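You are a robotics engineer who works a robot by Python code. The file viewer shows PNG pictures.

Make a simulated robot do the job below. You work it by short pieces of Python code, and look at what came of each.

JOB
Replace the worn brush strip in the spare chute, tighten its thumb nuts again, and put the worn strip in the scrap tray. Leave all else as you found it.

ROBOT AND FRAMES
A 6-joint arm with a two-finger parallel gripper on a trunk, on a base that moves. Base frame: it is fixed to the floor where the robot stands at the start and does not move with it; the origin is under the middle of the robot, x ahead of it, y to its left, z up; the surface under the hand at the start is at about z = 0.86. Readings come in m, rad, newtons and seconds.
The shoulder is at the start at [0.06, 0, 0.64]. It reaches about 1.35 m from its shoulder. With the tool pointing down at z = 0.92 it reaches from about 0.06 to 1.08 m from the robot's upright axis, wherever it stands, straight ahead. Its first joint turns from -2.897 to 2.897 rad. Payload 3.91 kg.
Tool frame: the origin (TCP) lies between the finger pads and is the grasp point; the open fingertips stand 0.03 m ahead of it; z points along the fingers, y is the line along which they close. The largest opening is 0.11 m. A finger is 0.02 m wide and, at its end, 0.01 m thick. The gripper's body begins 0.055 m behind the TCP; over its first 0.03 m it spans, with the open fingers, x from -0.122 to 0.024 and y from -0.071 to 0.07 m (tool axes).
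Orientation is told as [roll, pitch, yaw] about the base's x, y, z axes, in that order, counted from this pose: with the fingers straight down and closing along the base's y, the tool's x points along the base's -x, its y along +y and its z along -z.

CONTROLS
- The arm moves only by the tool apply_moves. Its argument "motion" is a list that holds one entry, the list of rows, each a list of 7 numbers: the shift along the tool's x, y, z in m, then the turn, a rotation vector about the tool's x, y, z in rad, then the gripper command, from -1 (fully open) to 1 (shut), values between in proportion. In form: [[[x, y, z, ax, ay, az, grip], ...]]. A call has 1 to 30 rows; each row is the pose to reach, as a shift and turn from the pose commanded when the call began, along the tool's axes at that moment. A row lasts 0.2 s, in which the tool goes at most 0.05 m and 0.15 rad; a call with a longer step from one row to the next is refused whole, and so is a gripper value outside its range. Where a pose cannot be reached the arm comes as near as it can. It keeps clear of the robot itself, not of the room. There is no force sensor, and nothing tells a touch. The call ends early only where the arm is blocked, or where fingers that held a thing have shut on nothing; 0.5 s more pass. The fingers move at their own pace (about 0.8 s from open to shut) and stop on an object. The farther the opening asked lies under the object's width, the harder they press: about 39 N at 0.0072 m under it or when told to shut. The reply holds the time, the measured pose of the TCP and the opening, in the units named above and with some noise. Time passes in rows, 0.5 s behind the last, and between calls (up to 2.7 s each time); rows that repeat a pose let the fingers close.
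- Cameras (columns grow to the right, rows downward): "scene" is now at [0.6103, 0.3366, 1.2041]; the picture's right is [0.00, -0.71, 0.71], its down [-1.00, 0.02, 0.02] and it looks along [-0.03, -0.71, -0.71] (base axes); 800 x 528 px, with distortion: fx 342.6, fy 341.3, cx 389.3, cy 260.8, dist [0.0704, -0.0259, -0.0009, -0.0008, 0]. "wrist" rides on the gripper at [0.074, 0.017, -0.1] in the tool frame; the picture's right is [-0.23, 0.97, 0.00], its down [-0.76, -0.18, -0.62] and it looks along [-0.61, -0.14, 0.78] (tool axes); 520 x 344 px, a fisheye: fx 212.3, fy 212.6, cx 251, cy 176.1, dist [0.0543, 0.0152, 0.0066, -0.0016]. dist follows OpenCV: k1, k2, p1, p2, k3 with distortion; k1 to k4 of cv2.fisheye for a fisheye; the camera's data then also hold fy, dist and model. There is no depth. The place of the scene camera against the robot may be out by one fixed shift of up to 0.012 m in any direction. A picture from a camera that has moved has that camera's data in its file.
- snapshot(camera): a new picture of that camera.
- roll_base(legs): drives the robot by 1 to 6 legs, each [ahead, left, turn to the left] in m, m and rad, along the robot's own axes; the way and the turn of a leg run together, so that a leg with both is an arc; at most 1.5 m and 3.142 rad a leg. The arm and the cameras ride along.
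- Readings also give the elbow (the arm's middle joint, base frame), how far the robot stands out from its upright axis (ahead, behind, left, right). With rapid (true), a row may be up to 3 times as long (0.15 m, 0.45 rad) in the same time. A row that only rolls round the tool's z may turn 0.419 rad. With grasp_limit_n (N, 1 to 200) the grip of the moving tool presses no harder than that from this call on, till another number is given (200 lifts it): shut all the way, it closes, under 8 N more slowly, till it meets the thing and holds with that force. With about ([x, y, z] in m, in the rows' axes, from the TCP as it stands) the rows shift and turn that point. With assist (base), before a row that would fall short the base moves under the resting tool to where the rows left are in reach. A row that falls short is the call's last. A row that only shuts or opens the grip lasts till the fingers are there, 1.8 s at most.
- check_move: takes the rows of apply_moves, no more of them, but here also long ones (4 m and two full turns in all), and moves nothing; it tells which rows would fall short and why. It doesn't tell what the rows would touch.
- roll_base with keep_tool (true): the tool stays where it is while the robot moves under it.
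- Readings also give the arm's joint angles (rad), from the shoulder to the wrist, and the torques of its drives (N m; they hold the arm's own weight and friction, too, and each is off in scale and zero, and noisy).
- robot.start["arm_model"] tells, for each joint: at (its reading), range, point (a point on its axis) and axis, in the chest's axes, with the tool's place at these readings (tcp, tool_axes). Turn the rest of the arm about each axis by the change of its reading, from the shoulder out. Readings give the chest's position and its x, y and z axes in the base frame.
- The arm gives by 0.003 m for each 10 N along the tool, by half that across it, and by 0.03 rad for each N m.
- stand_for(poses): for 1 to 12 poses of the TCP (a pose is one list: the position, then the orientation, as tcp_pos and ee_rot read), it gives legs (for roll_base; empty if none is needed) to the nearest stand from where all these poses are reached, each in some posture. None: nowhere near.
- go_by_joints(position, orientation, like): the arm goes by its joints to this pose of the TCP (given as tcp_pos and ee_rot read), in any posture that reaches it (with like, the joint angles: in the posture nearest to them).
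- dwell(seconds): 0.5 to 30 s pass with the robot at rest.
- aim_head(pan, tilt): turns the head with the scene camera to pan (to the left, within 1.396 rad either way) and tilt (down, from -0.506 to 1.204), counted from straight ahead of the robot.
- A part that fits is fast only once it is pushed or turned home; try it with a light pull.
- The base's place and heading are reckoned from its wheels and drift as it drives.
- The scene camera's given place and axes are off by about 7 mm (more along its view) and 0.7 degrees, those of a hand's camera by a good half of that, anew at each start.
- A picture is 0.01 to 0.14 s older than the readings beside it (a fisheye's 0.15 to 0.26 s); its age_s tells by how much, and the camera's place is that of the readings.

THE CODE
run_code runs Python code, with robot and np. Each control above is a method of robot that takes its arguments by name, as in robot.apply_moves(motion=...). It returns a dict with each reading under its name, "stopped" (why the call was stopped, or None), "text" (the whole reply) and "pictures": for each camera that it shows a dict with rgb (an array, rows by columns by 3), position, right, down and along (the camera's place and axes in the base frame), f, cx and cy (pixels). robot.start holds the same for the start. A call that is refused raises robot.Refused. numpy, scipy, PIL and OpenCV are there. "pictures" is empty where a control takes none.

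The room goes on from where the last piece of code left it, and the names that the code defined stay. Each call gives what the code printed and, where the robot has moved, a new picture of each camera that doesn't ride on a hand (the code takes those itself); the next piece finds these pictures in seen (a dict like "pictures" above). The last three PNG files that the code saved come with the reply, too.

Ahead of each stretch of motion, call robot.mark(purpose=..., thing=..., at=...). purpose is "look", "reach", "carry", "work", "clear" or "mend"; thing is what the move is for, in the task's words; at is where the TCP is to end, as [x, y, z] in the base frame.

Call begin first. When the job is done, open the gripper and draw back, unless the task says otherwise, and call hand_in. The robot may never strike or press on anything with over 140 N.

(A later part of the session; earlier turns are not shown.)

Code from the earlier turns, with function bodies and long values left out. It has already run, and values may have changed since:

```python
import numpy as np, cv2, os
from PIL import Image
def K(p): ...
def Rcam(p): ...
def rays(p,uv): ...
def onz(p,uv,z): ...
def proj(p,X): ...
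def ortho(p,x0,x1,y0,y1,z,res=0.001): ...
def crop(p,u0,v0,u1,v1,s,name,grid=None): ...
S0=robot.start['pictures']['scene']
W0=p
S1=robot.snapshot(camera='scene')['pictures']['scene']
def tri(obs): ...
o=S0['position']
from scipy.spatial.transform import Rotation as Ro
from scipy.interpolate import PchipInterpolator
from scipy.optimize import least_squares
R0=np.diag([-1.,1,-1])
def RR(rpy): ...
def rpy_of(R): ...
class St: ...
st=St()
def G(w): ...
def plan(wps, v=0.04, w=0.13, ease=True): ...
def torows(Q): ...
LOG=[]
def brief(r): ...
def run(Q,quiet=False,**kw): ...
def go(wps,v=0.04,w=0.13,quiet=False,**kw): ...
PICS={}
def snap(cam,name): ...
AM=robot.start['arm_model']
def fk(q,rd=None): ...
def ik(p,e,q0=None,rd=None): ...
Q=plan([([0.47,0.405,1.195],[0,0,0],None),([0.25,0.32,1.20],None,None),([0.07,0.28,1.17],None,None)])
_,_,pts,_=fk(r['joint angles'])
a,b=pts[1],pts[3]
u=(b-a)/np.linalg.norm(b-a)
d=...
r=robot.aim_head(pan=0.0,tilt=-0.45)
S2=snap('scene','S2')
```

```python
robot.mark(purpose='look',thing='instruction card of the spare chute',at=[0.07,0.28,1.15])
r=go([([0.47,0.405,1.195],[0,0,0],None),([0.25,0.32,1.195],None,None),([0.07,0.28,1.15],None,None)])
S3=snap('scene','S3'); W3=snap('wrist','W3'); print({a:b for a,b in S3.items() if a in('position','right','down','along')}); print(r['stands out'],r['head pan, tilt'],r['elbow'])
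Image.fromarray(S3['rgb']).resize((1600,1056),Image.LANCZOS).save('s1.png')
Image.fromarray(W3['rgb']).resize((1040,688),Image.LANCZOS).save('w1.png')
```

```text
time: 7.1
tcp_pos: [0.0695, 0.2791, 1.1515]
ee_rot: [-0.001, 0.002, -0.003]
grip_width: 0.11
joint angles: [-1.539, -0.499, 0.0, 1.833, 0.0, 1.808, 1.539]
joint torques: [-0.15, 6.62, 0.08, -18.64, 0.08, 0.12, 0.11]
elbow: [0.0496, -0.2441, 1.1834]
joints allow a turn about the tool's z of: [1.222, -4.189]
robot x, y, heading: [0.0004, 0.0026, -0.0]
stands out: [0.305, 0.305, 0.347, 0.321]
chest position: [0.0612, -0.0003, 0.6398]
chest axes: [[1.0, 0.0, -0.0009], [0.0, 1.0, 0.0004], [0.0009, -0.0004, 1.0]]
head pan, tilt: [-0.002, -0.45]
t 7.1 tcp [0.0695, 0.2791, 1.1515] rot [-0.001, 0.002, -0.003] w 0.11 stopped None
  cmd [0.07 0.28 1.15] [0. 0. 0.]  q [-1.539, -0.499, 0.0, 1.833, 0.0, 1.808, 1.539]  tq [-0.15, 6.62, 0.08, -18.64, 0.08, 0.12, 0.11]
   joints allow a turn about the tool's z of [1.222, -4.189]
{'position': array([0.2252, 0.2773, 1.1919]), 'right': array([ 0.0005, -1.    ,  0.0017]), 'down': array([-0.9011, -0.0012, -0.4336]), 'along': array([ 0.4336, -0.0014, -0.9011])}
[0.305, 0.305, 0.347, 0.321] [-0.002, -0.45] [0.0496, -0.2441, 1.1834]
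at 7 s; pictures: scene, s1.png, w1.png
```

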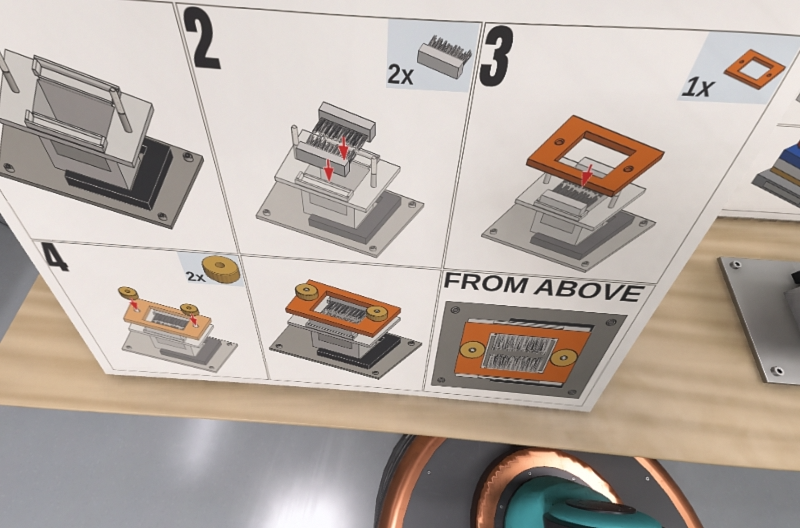

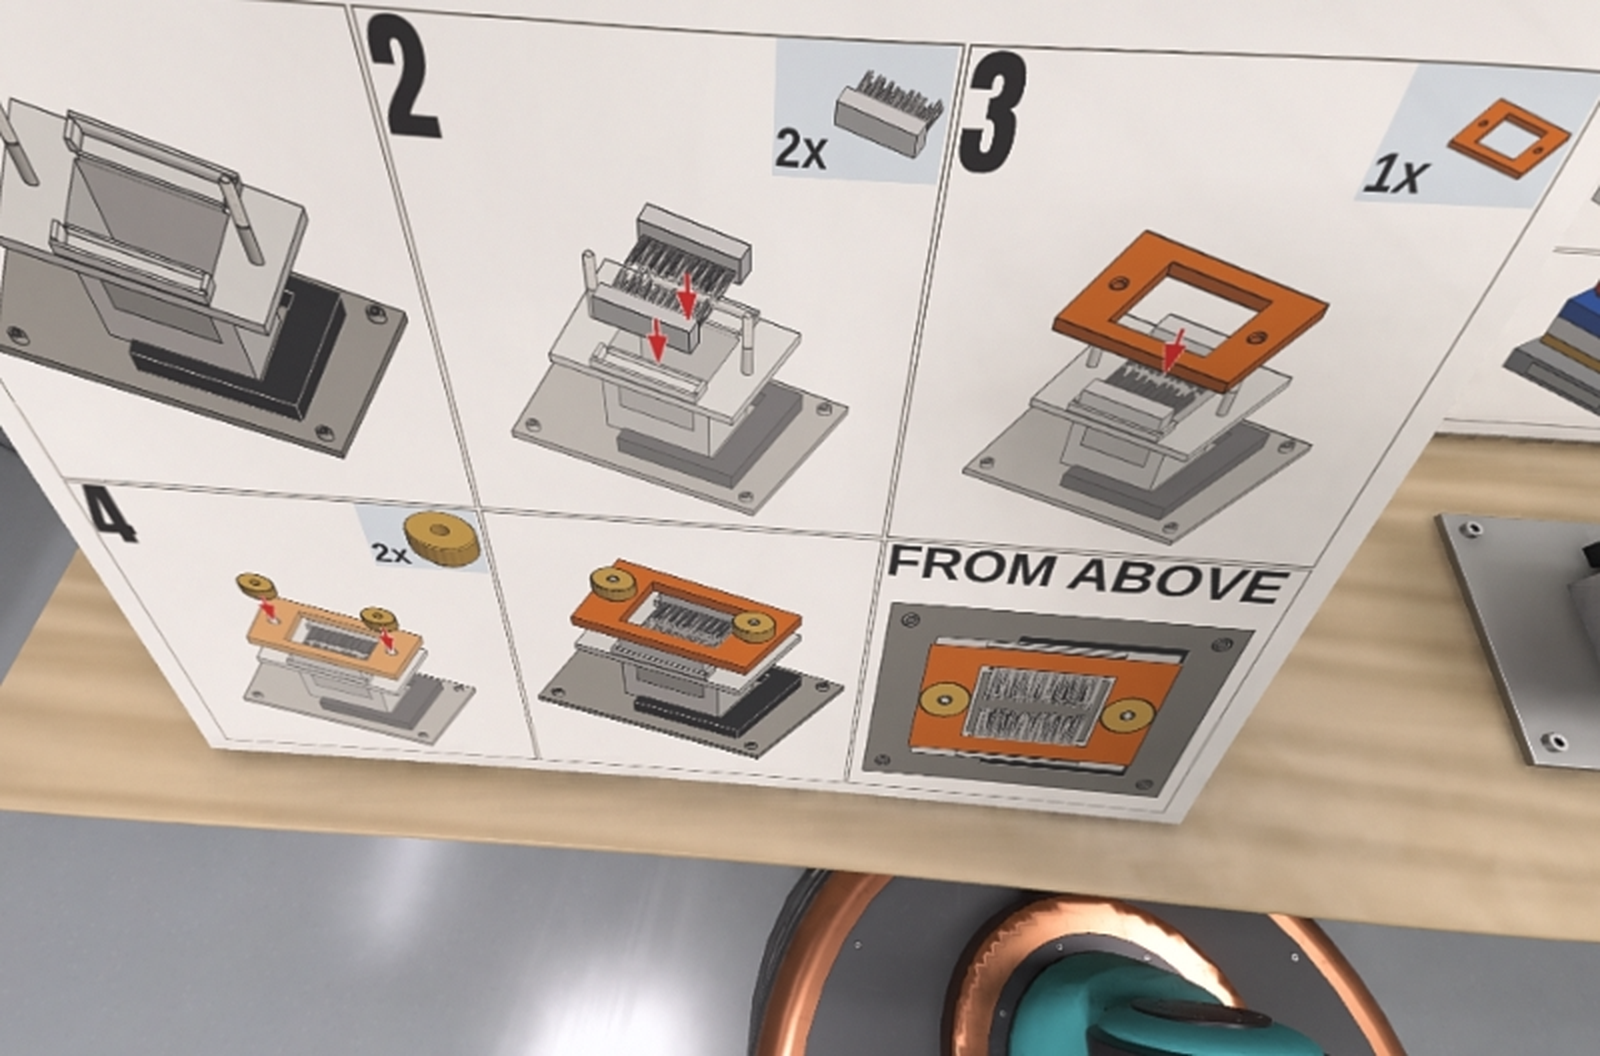

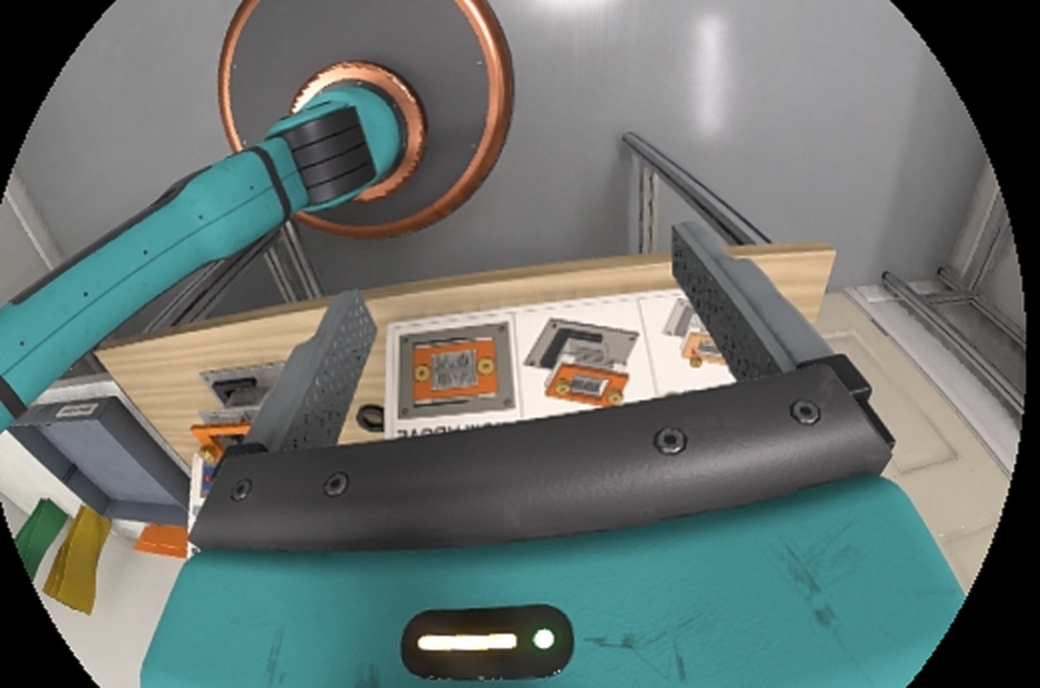

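```python
def snapavg(cam,name,n=4):
    ps=[robot.snapshot(camera=cam)['pictures'][cam] for i in range(n)]
    p=ps[-1]; p['rgb']=np.mean([q['rgb'].astype(float) for q in ps],axis=0).round().astype(np.uint8)
    p['allpos']=np.array([q['position'] for q in ps])
    p['rd']={k:v for k,v in st.last.items() if k!='pictures'}; p['cam']=cam; p['cmd']=(st.p.copy(),st.e.copy()); PICS[name]=p; return p
S3=snapavg('scene','S3'); print(S3['allpos'])
crop(S3,0,30,220,240,5,'a.png')
crop(S3,240,20,480,260,5,'b.png')
crop(np.rot90(S0['rgb'][160:210,300:400],0).copy(),0,0,100,50,10,'c.png')
```

```text
[[0.2252 0.2773 1.1919]
 [0.2252 0.2773 1.1919]
 [0.2252 0.2773 1.1919]
 [0.2252 0.2773 1.1919]]
at 7 s; pictures: a.png, b.png, c.png
```

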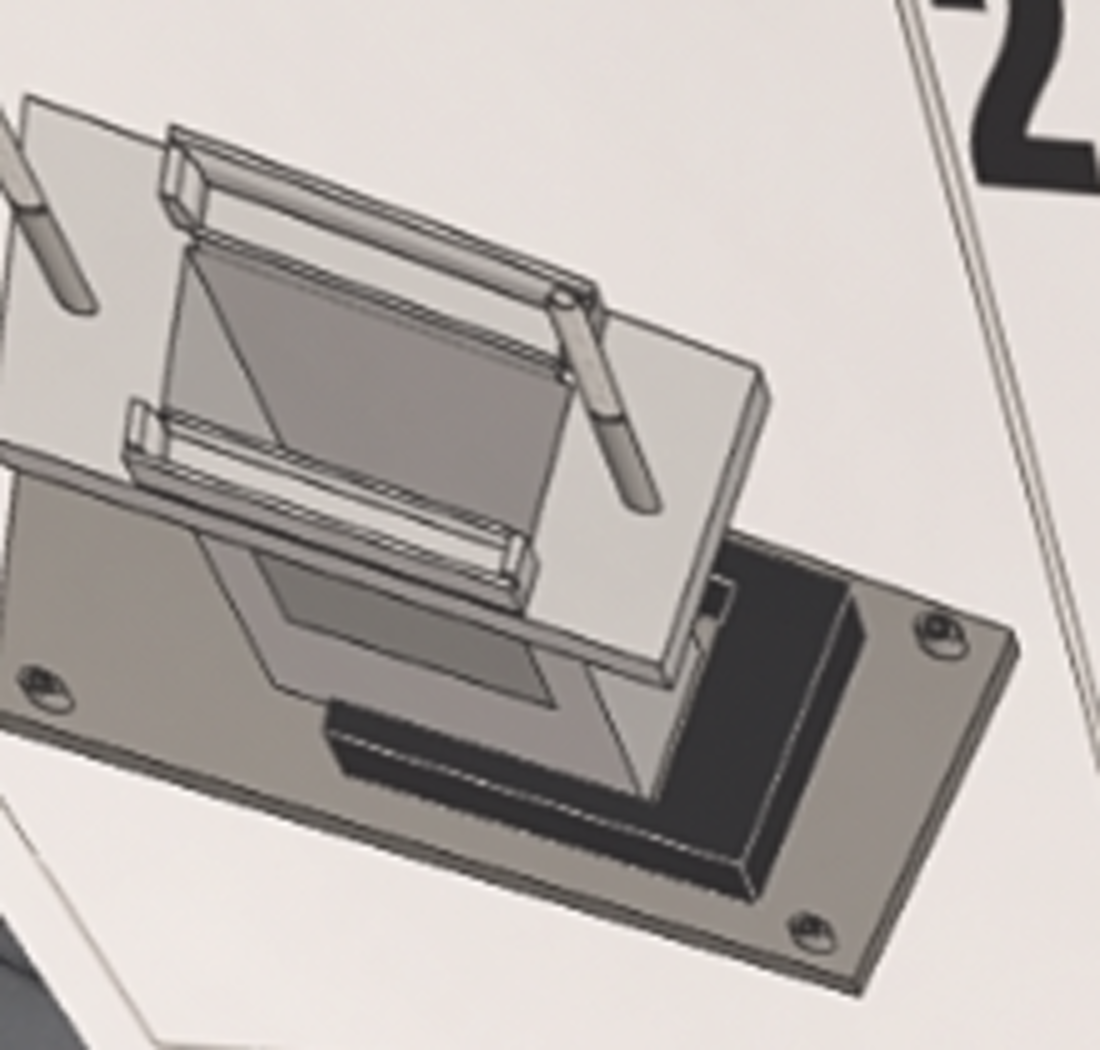

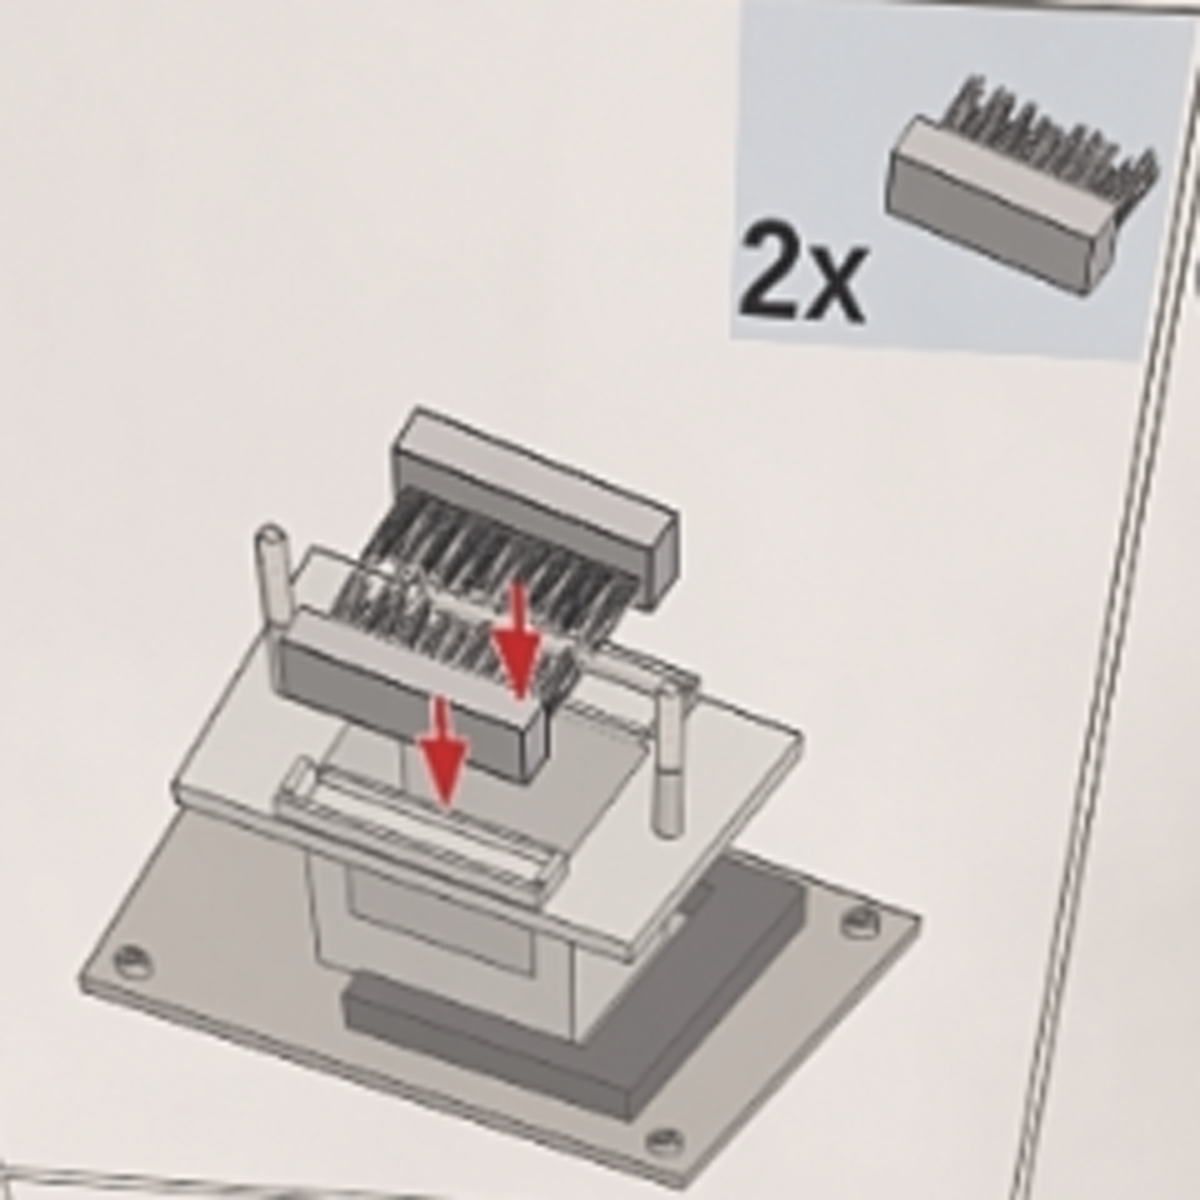

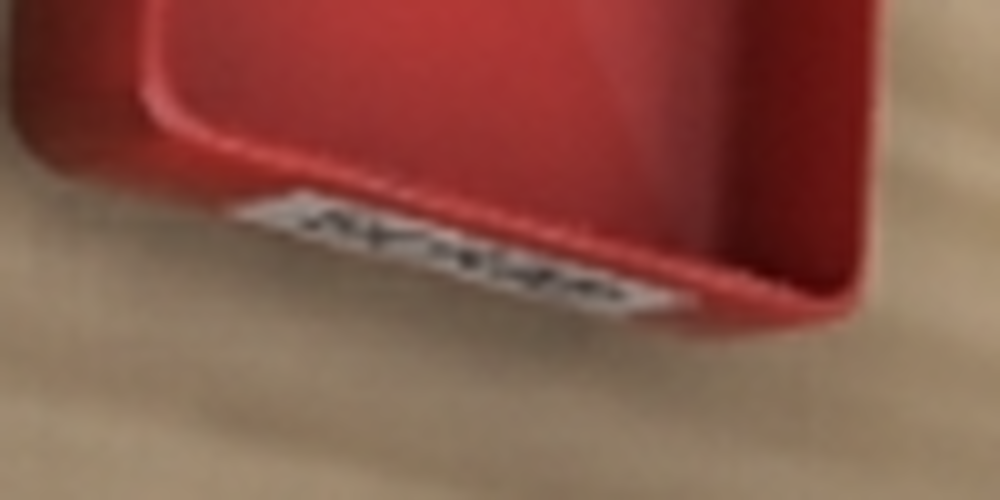

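```python
for z in (0.94,0.95,0.96,0.97): print(onz(S0,[(484,454.5),(513,435)],z))
robot.mark(purpose='reach',thing='thumb nut',at=[0.32,-0.115,1.11])
r=robot.aim_head(pan=0.0,tilt=0.44); st.last=r; print(r['text'])
r=go([([0.23,0.18,1.15],[0,0,-0.1],None),([0.305,0.02,1.135],[0,0,-0.25],None),([0.32,-0.115,1.11],[0,0,-0.45],G(0.06))])
S4=snapavg('scene','S4'); W4=snapavg('wrist','W4'); print({a:b for a,b in S4.items() if a in('position','right','down','along')}); print(r['stands out'],r['head pan, tilt'],r['elbow'])
def show(S=None,W=None):
    if S is not None: Image.fromarray(S['rgb']).resize((1600,1056),Image.LANCZOS).save('s1.png')
    if W is not None: Image.fromarray(W['rgb']).resize((1560,1032),Image.LANCZOS).save('w1.png')
show(S4,W4)
```

```text
[[ 0.3002 -0.1293  0.94  ]
 [ 0.2934 -0.225   0.94  ]]
[[ 0.3119 -0.1116  0.95  ]
 [ 0.3054 -0.2037  0.95  ]]
[[ 0.3237 -0.094   0.96  ]
 [ 0.3174 -0.1825  0.96  ]]
[[ 0.3354 -0.0764  0.97  ]
 [ 0.3294 -0.1612  0.97  ]]
time: 8.7
tcp_pos: [0.0694, 0.2792, 1.1516]
ee_rot: [-0.001, 0.002, -0.003]
grip_width: 0.11
joint angles: [-1.539, -0.499, 0.0, 1.833, 0.0, 1.808, 1.539]
joint torques: [1.27, 6.63, 0.32, -18.84, 0.16, 0.05, 0.11]
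elbow: [0.0496, -0.2441, 1.1834]
robot x, y, heading: [0.0004, 0.0026, -0.0]
stands out: [0.305, 0.305, 0.347, 0.32]
chest position: [0.0612, -0.0004, 0.6398]
chest axes: [[1.0, 0.0, -0.0009], [0.0, 1.0, 0.0004], [0.0009, -0.0004, 1.0]]
head pan, tilt: [-0.002, 0.442]
time: 12.4
tcp_pos: [0.3206, -0.1156, 1.1088]
ee_rot: [0.006, 0.001, -0.446]
grip_width: 0.0602
joint angles: [0.426, -0.51, 0.0, 1.916, 0.005, 1.731, 0.021]
joint torques: [0.33, 5.23, 0.24, -18.37, 0.37, -0.1, -0.1]
elbow: [-0.1666, 0.1041, 1.1821]
joints allow a turn about the tool's z of: [2.967, -2.967]
robot x, y, heading: [0.0004, 0.0026, -0.0]
stands out: [0.435, 0.305, 0.305, 0.305]
chest position: [0.0609, 0.0, 0.6398]
chest axes: [[1.0, 0.0, -0.0005], [0.0, 1.0, -0.0002], [0.0005, 0.0002, 1.0]]
head pan, tilt: [-0.002, 0.442]
t 12.4 tcp [0.3206, -0.1156, 1.1088] rot [0.006, 0.001, -0.446] w 0.0602 stopped None
  cmd [ 0.32  -0.115  1.11 ] [ 0.    0.   -0.45]  q [0.426, -0.51, 0.0, 1.916, 0.005, 1.731, 0.021]  tq [0.33, 5.23, 0.24, -18.37, 0.37, -0.1, -0.1]
   joints allow a turn about the tool's z of [2.967, -2.967]
{'position': array([ 0.3743, -0.1428,  1.1285]), 'right': array([-0.4318, -0.902 , -0.0028]), 'down': array([-0.8165,  0.3895,  0.4262]), 'along': array([-0.3834,  0.1863, -0.9046])}
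[0.435, 0.305, 0.305, 0.305] [-0.002, 0.442] [-0.1666, 0.1041, 1.1821]
at 12 s; pictures: scene, s1.png, w1.png
```

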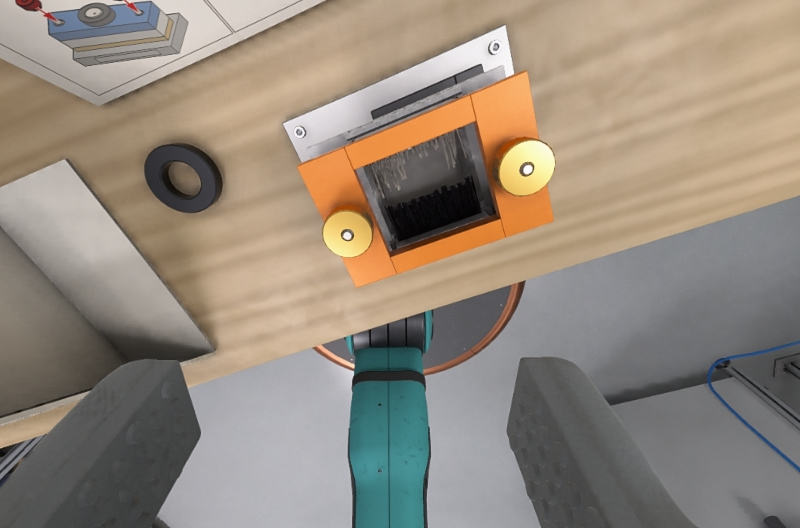

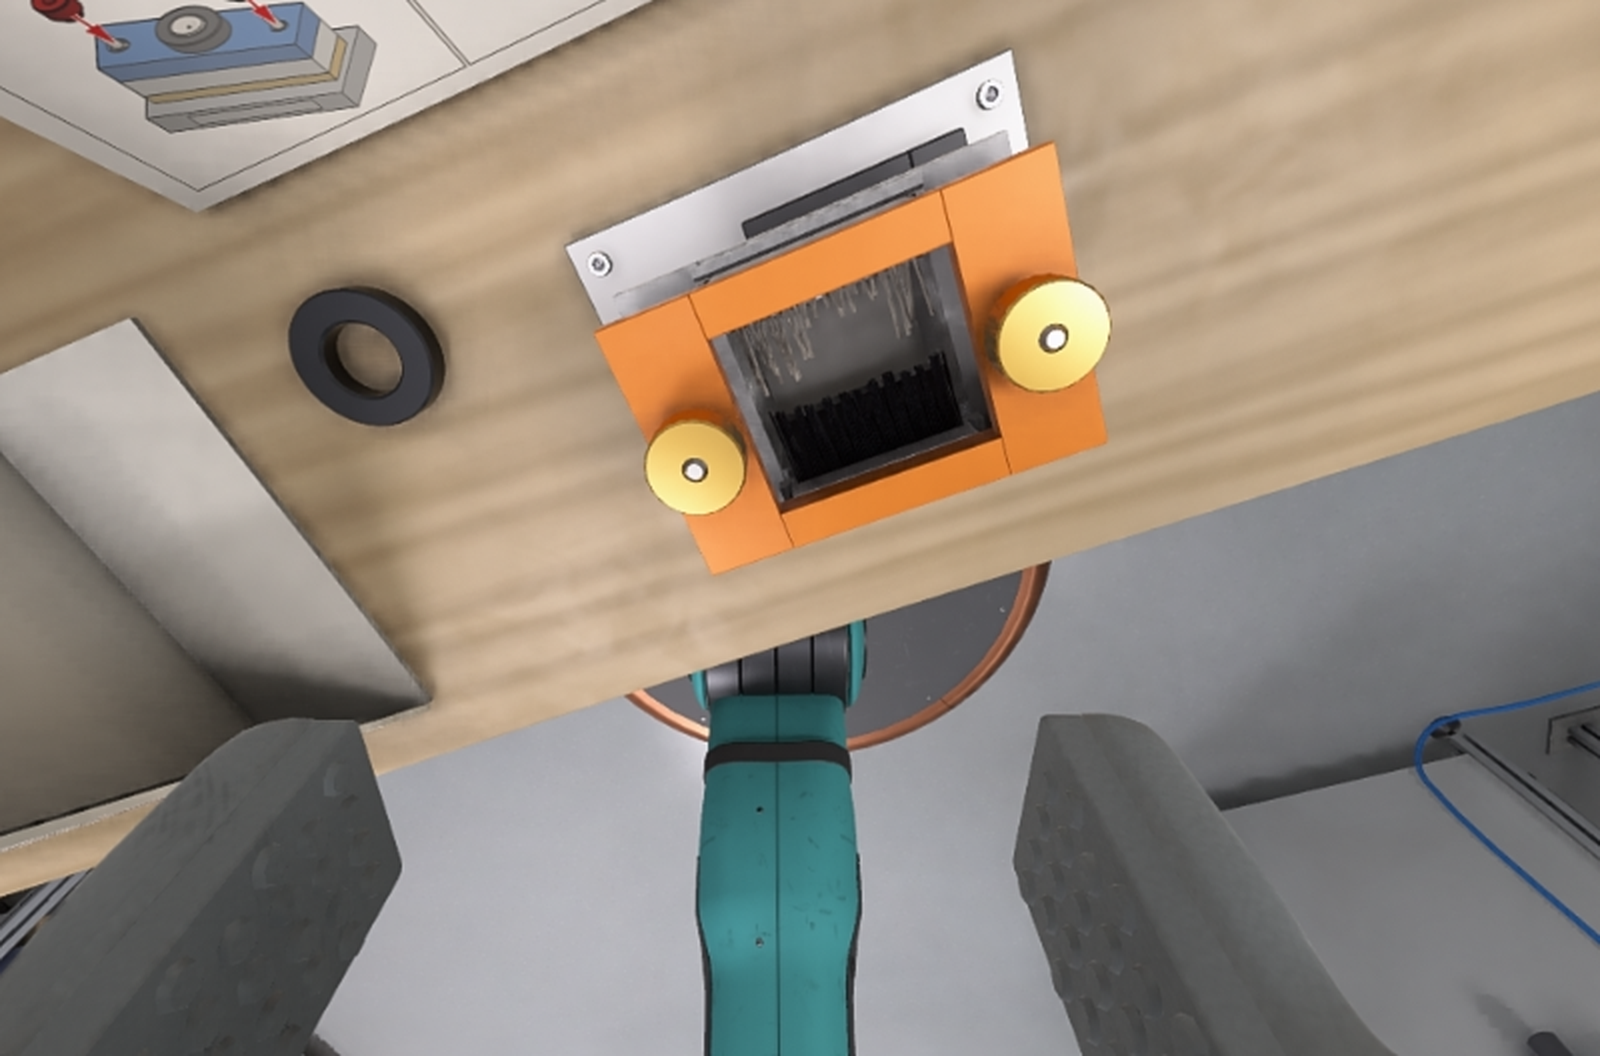

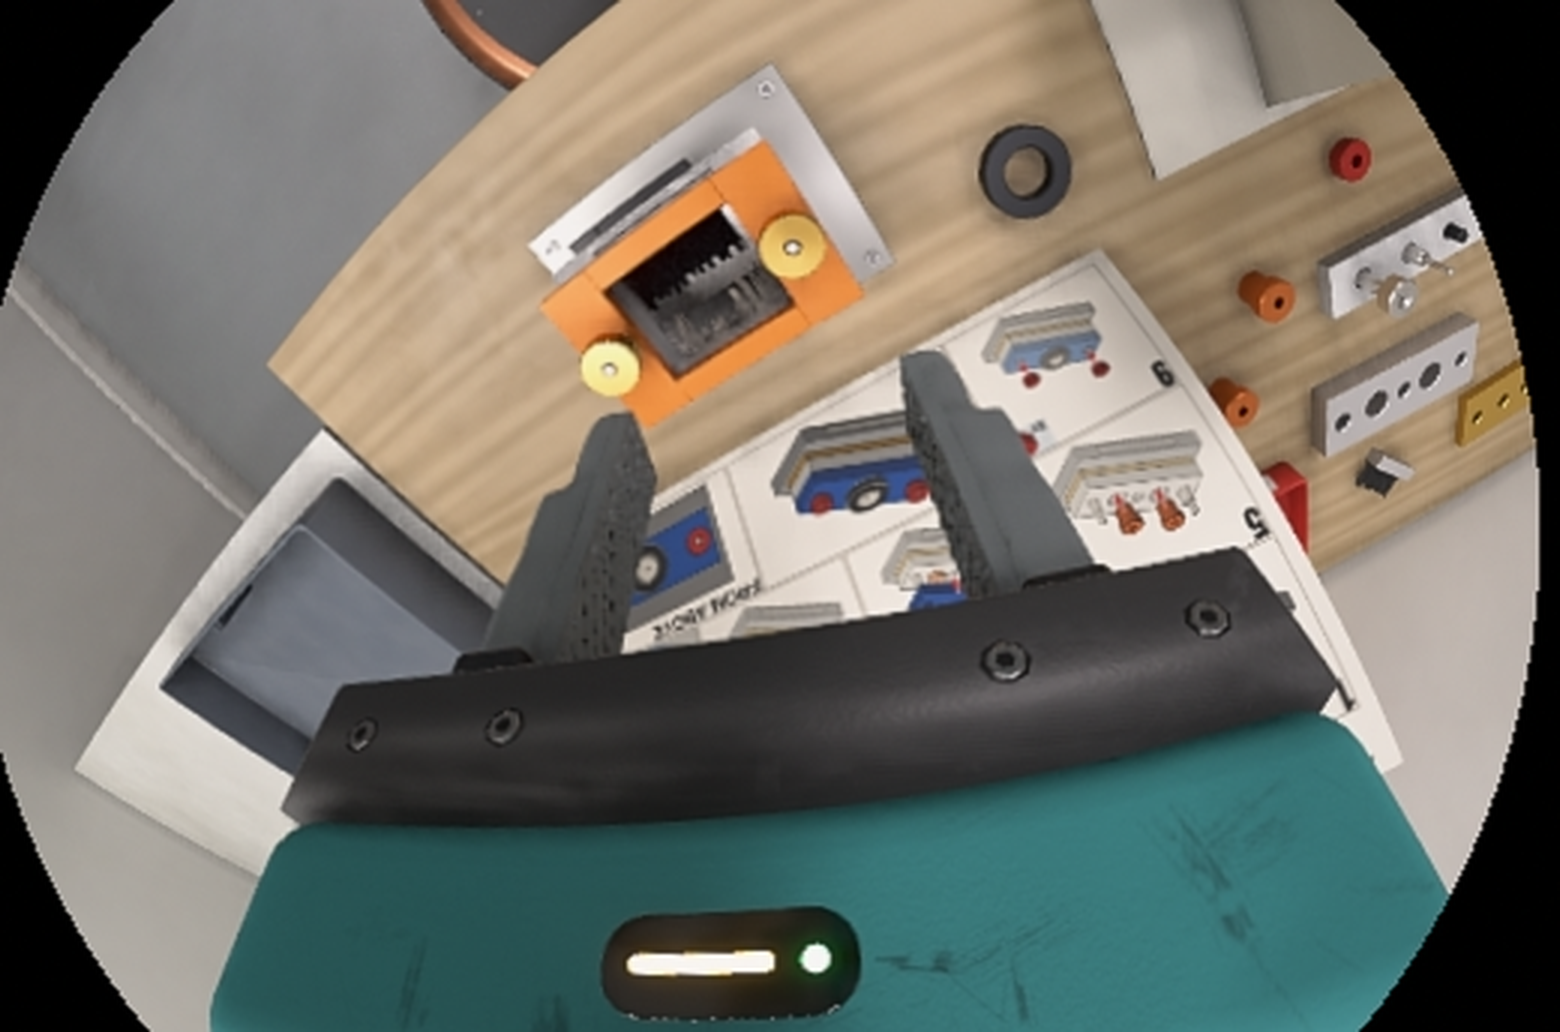

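```python
KNOWN=set(robot.start)|{"joints allow a turn about the tool's z of"}
def brief(r):
    print('t',r['time'],'tcp',r['tcp_pos'],'rot',r['ee_rot'],'w',r['grip_width'],'stopped',r['stopped'])
    print('  cmd',st.p,st.e,' q',r['joint angles'],' tq',r['joint torques'])
def run(Q,quiet=False,**kw):
    Q=np.array(Q)
    for i in range(0,len(Q),30):
        q=Q[i:i+30]; r=robot.apply_moves(motion=[torows(q)],**kw)
        st.p=q[-1,:3].copy(); st.e=q[-1,3:6].copy(); st.g=float(q[-1,6]); st.last=r
        LOG.append((st.p.copy(),st.e.copy(),{k:v for k,v in r.items() if k!='pictures'}))
        if r['stopped'] or [k for k in r if k not in KNOWN]:
            print(r['text']); 
            if r['stopped']: raise RuntimeError('stopped')
    if not quiet: brief(r)
    return r
robot.mark(purpose='reach',thing='left thumb nut',at=[0.32,-0.092,1.02])
r=go([([0.32,-0.10,1.065],[0,0,-1.8],G(0.05))])
S5=snapavg('scene','S5'); W5=snapavg('wrist','W5')
r=go([([0.32,-0.092,1.02],[0,0,-3.2],G(0.044))])
S6=snapavg('scene','S6'); W6=snapavg('wrist','W6'); print(r['text'])
Image.fromarray(S5['rgb']).resize((1600,1056),Image.LANCZOS).save('a.png')
show(S6,W6)
```

```text
t 15.7 tcp [0.3188, -0.1008, 1.0637] rot [-0.001, 0.001, -1.793] w 0.0512 stopped None
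  cmd [ 0.32  -0.1    1.065] [ 0.   0.  -1.8]  q [0.37, -0.536, 0.0, 2.014, 0.0, 1.663, 1.424]  tq [1.03, 7.79, 0.59, -20.13, 0.24, 0.03, 0.08]
t 18.7 tcp [0.3186, -0.0927, 1.0184] rot [-0.004, -0.003, 3.086] w 0.0453 stopped None
  cmd [ 0.32  -0.092  1.02 ] [ 0.   0.  -3.2]  q [0.351, -0.548, 0.0, 2.103, 0.003, 1.592, 2.848]  tq [0.76, 6.98, -0.46, -19.57, 0.14, 0.22, 0.15]
time: 18.7
tcp_pos: [0.3186, -0.0927, 1.0184]
ee_rot: [-0.004, -0.003, 3.086]
grip_width: 0.0453
joint angles: [0.351, -0.548, 0.0, 2.103, 0.003, 1.592, 2.848]
joint torques: [0.76, 6.98, -0.46, -19.57, 0.14, 0.22, 0.15]
elbow: [-0.1924, 0.0921, 1.1698]
joints allow a turn about the tool's z of: [0.0, -5.76]
robot x, y, heading: [0.0004, 0.0026, -0.0]
stands out: [0.42, 0.305, 0.305, 0.305]
chest position: [0.0609, 0.0, 0.6398]
chest axes: [[1.0, 0.0, -0.0004], [0.0, 1.0, -0.0002], [0.0004, 0.0002, 1.0]]
head pan, tilt: [-0.002, 0.442]
at 19 s; pictures: scene, a.png, s1.png, w1.png
```

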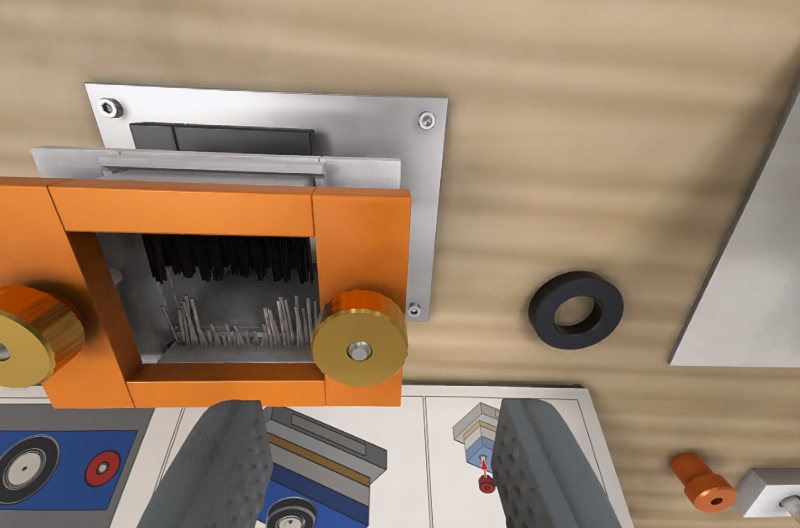

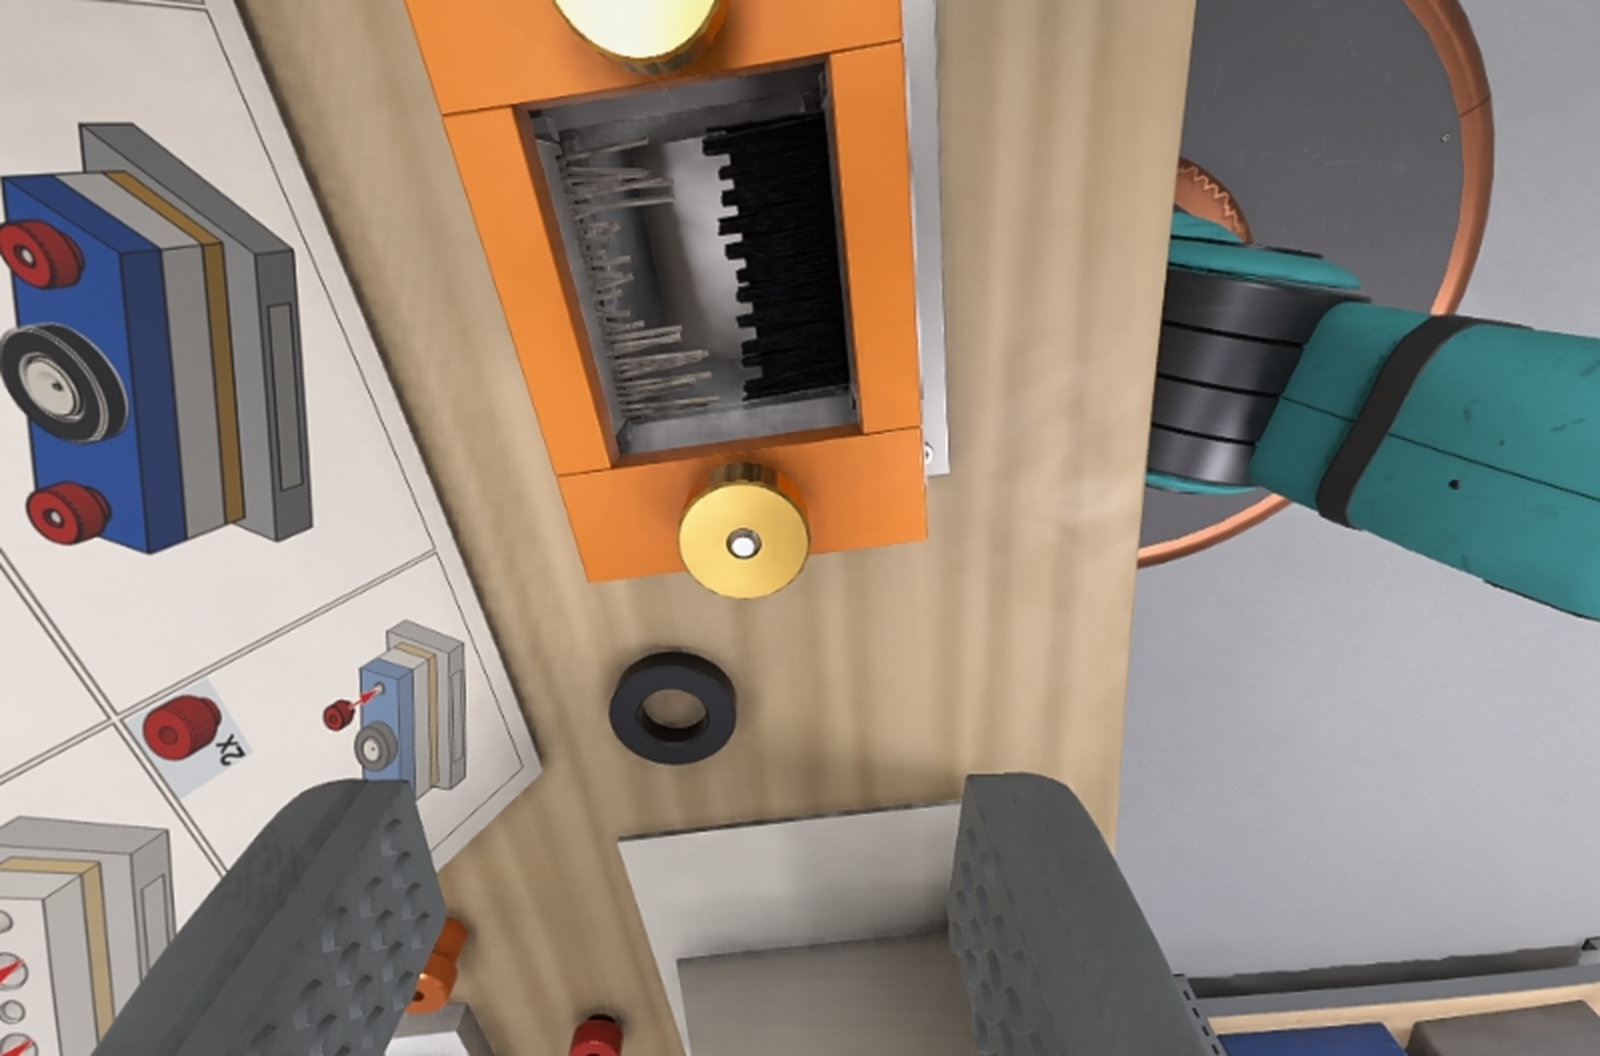

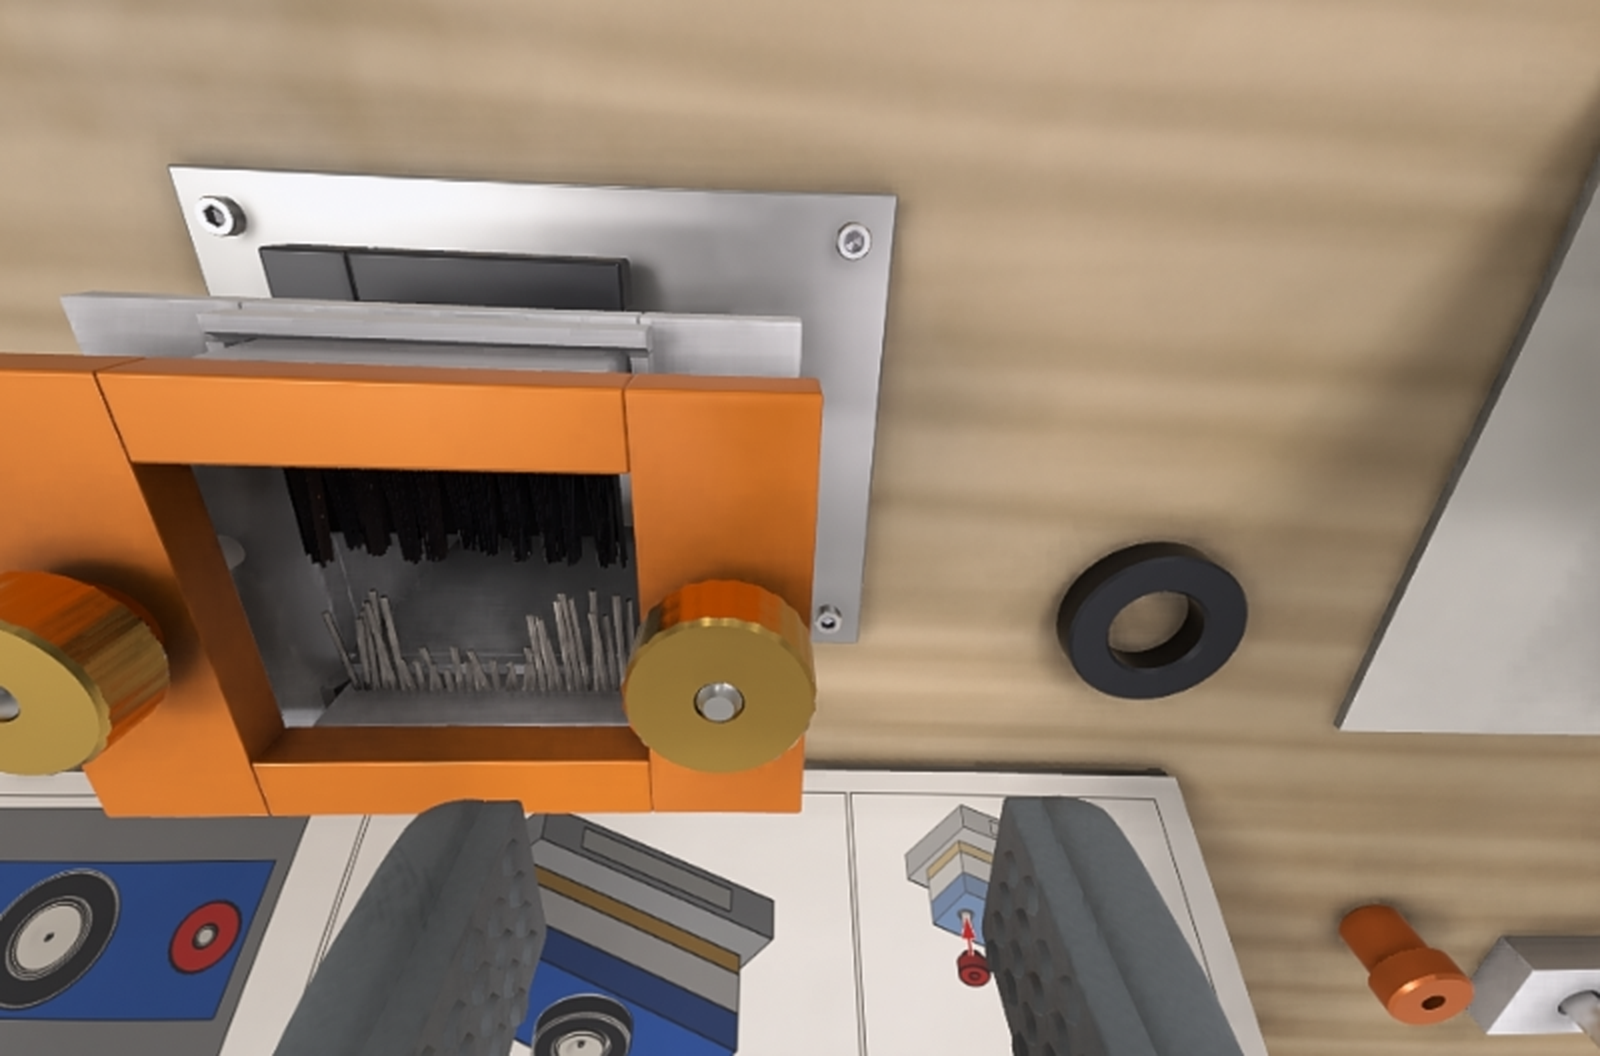

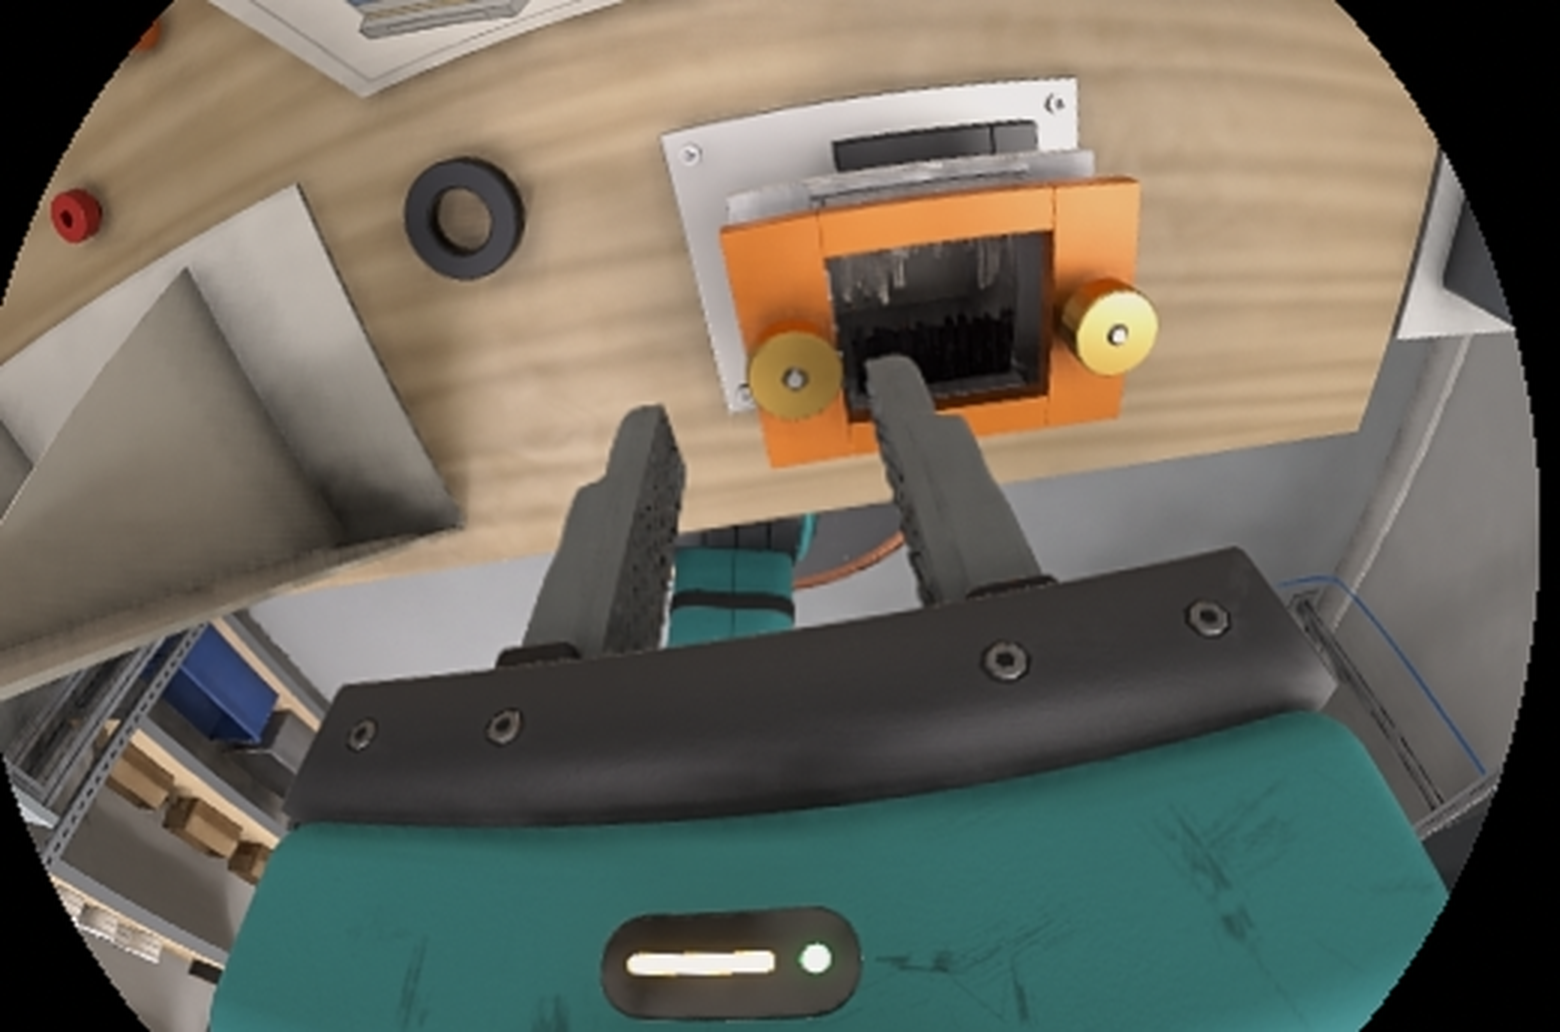

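```python
show(None,W5)
for n in ('S4','S5','S6','W0','W3','W4','W5','W6'):
    p=PICS[n];rd=p['rd'];Rt=RR(rd['ee_rot'])
    print(n,Rt.T@(p['position']-rd['tcp_pos']),Ro.from_matrix(Rt.T@Rcam(p)).as_rotvec(), fk(rd['joint angles'],rd)[0]-rd['tcp_pos'], rpy_of(fk(rd['joint angles'],rd)[1])-rd['ee_rot'])
crop(S6,180,270,620,528,3,'a.png',20)
```

```text
S4 [-0.0602 -0.0013 -0.0198] [-0.3421  0.3469 -1.5421] [-0.0033 -0.0025  0.0024] [ 0.0011 -0.0068 -0.0002]
S5 [-0.0602  0.0003 -0.0204] [-0.3439  0.3452 -1.542 ] [-0.0017 -0.0011  0.0023] [ 0.0034  0.0006 -0.001 ]
S6 [-0.0593  0.0008 -0.0205] [-0.3436  0.3466 -1.5421] [-0.0009 -0.003   0.0025] [-0.0018  0.0008 -0.0018]
W0 [ 0.0744  0.0182 -0.0977] [-0.4782 -0.6011  1.7198] [-0.003  -0.0024  0.0006] [ 0.002  -0.0012  0.003 ]
W3 [ 0.0733  0.0163 -0.098 ] [-0.4827 -0.6017  1.7202] [-0.002  -0.0036  0.0005] [ 0.0025 -0.0037  0.003 ]
W4 [ 0.0752  0.0163 -0.0983] [-0.4782 -0.6046  1.721 ] [-0.0033 -0.0025  0.0024] [ 0.0011 -0.0068 -0.0002]
W5 [ 0.074   0.017  -0.0993] [-0.4804 -0.6039  1.7228] [-0.0017 -0.0011  0.0023] [ 0.0034  0.0006 -0.001 ]
W6 [ 0.0751  0.0189 -0.1011] [-0.4782 -0.6054  1.7227] [-0.0009 -0.003   0.0025] [-0.0018  0.0008 -0.0018]
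at 19 s; pictures: w1.png, a.png
```

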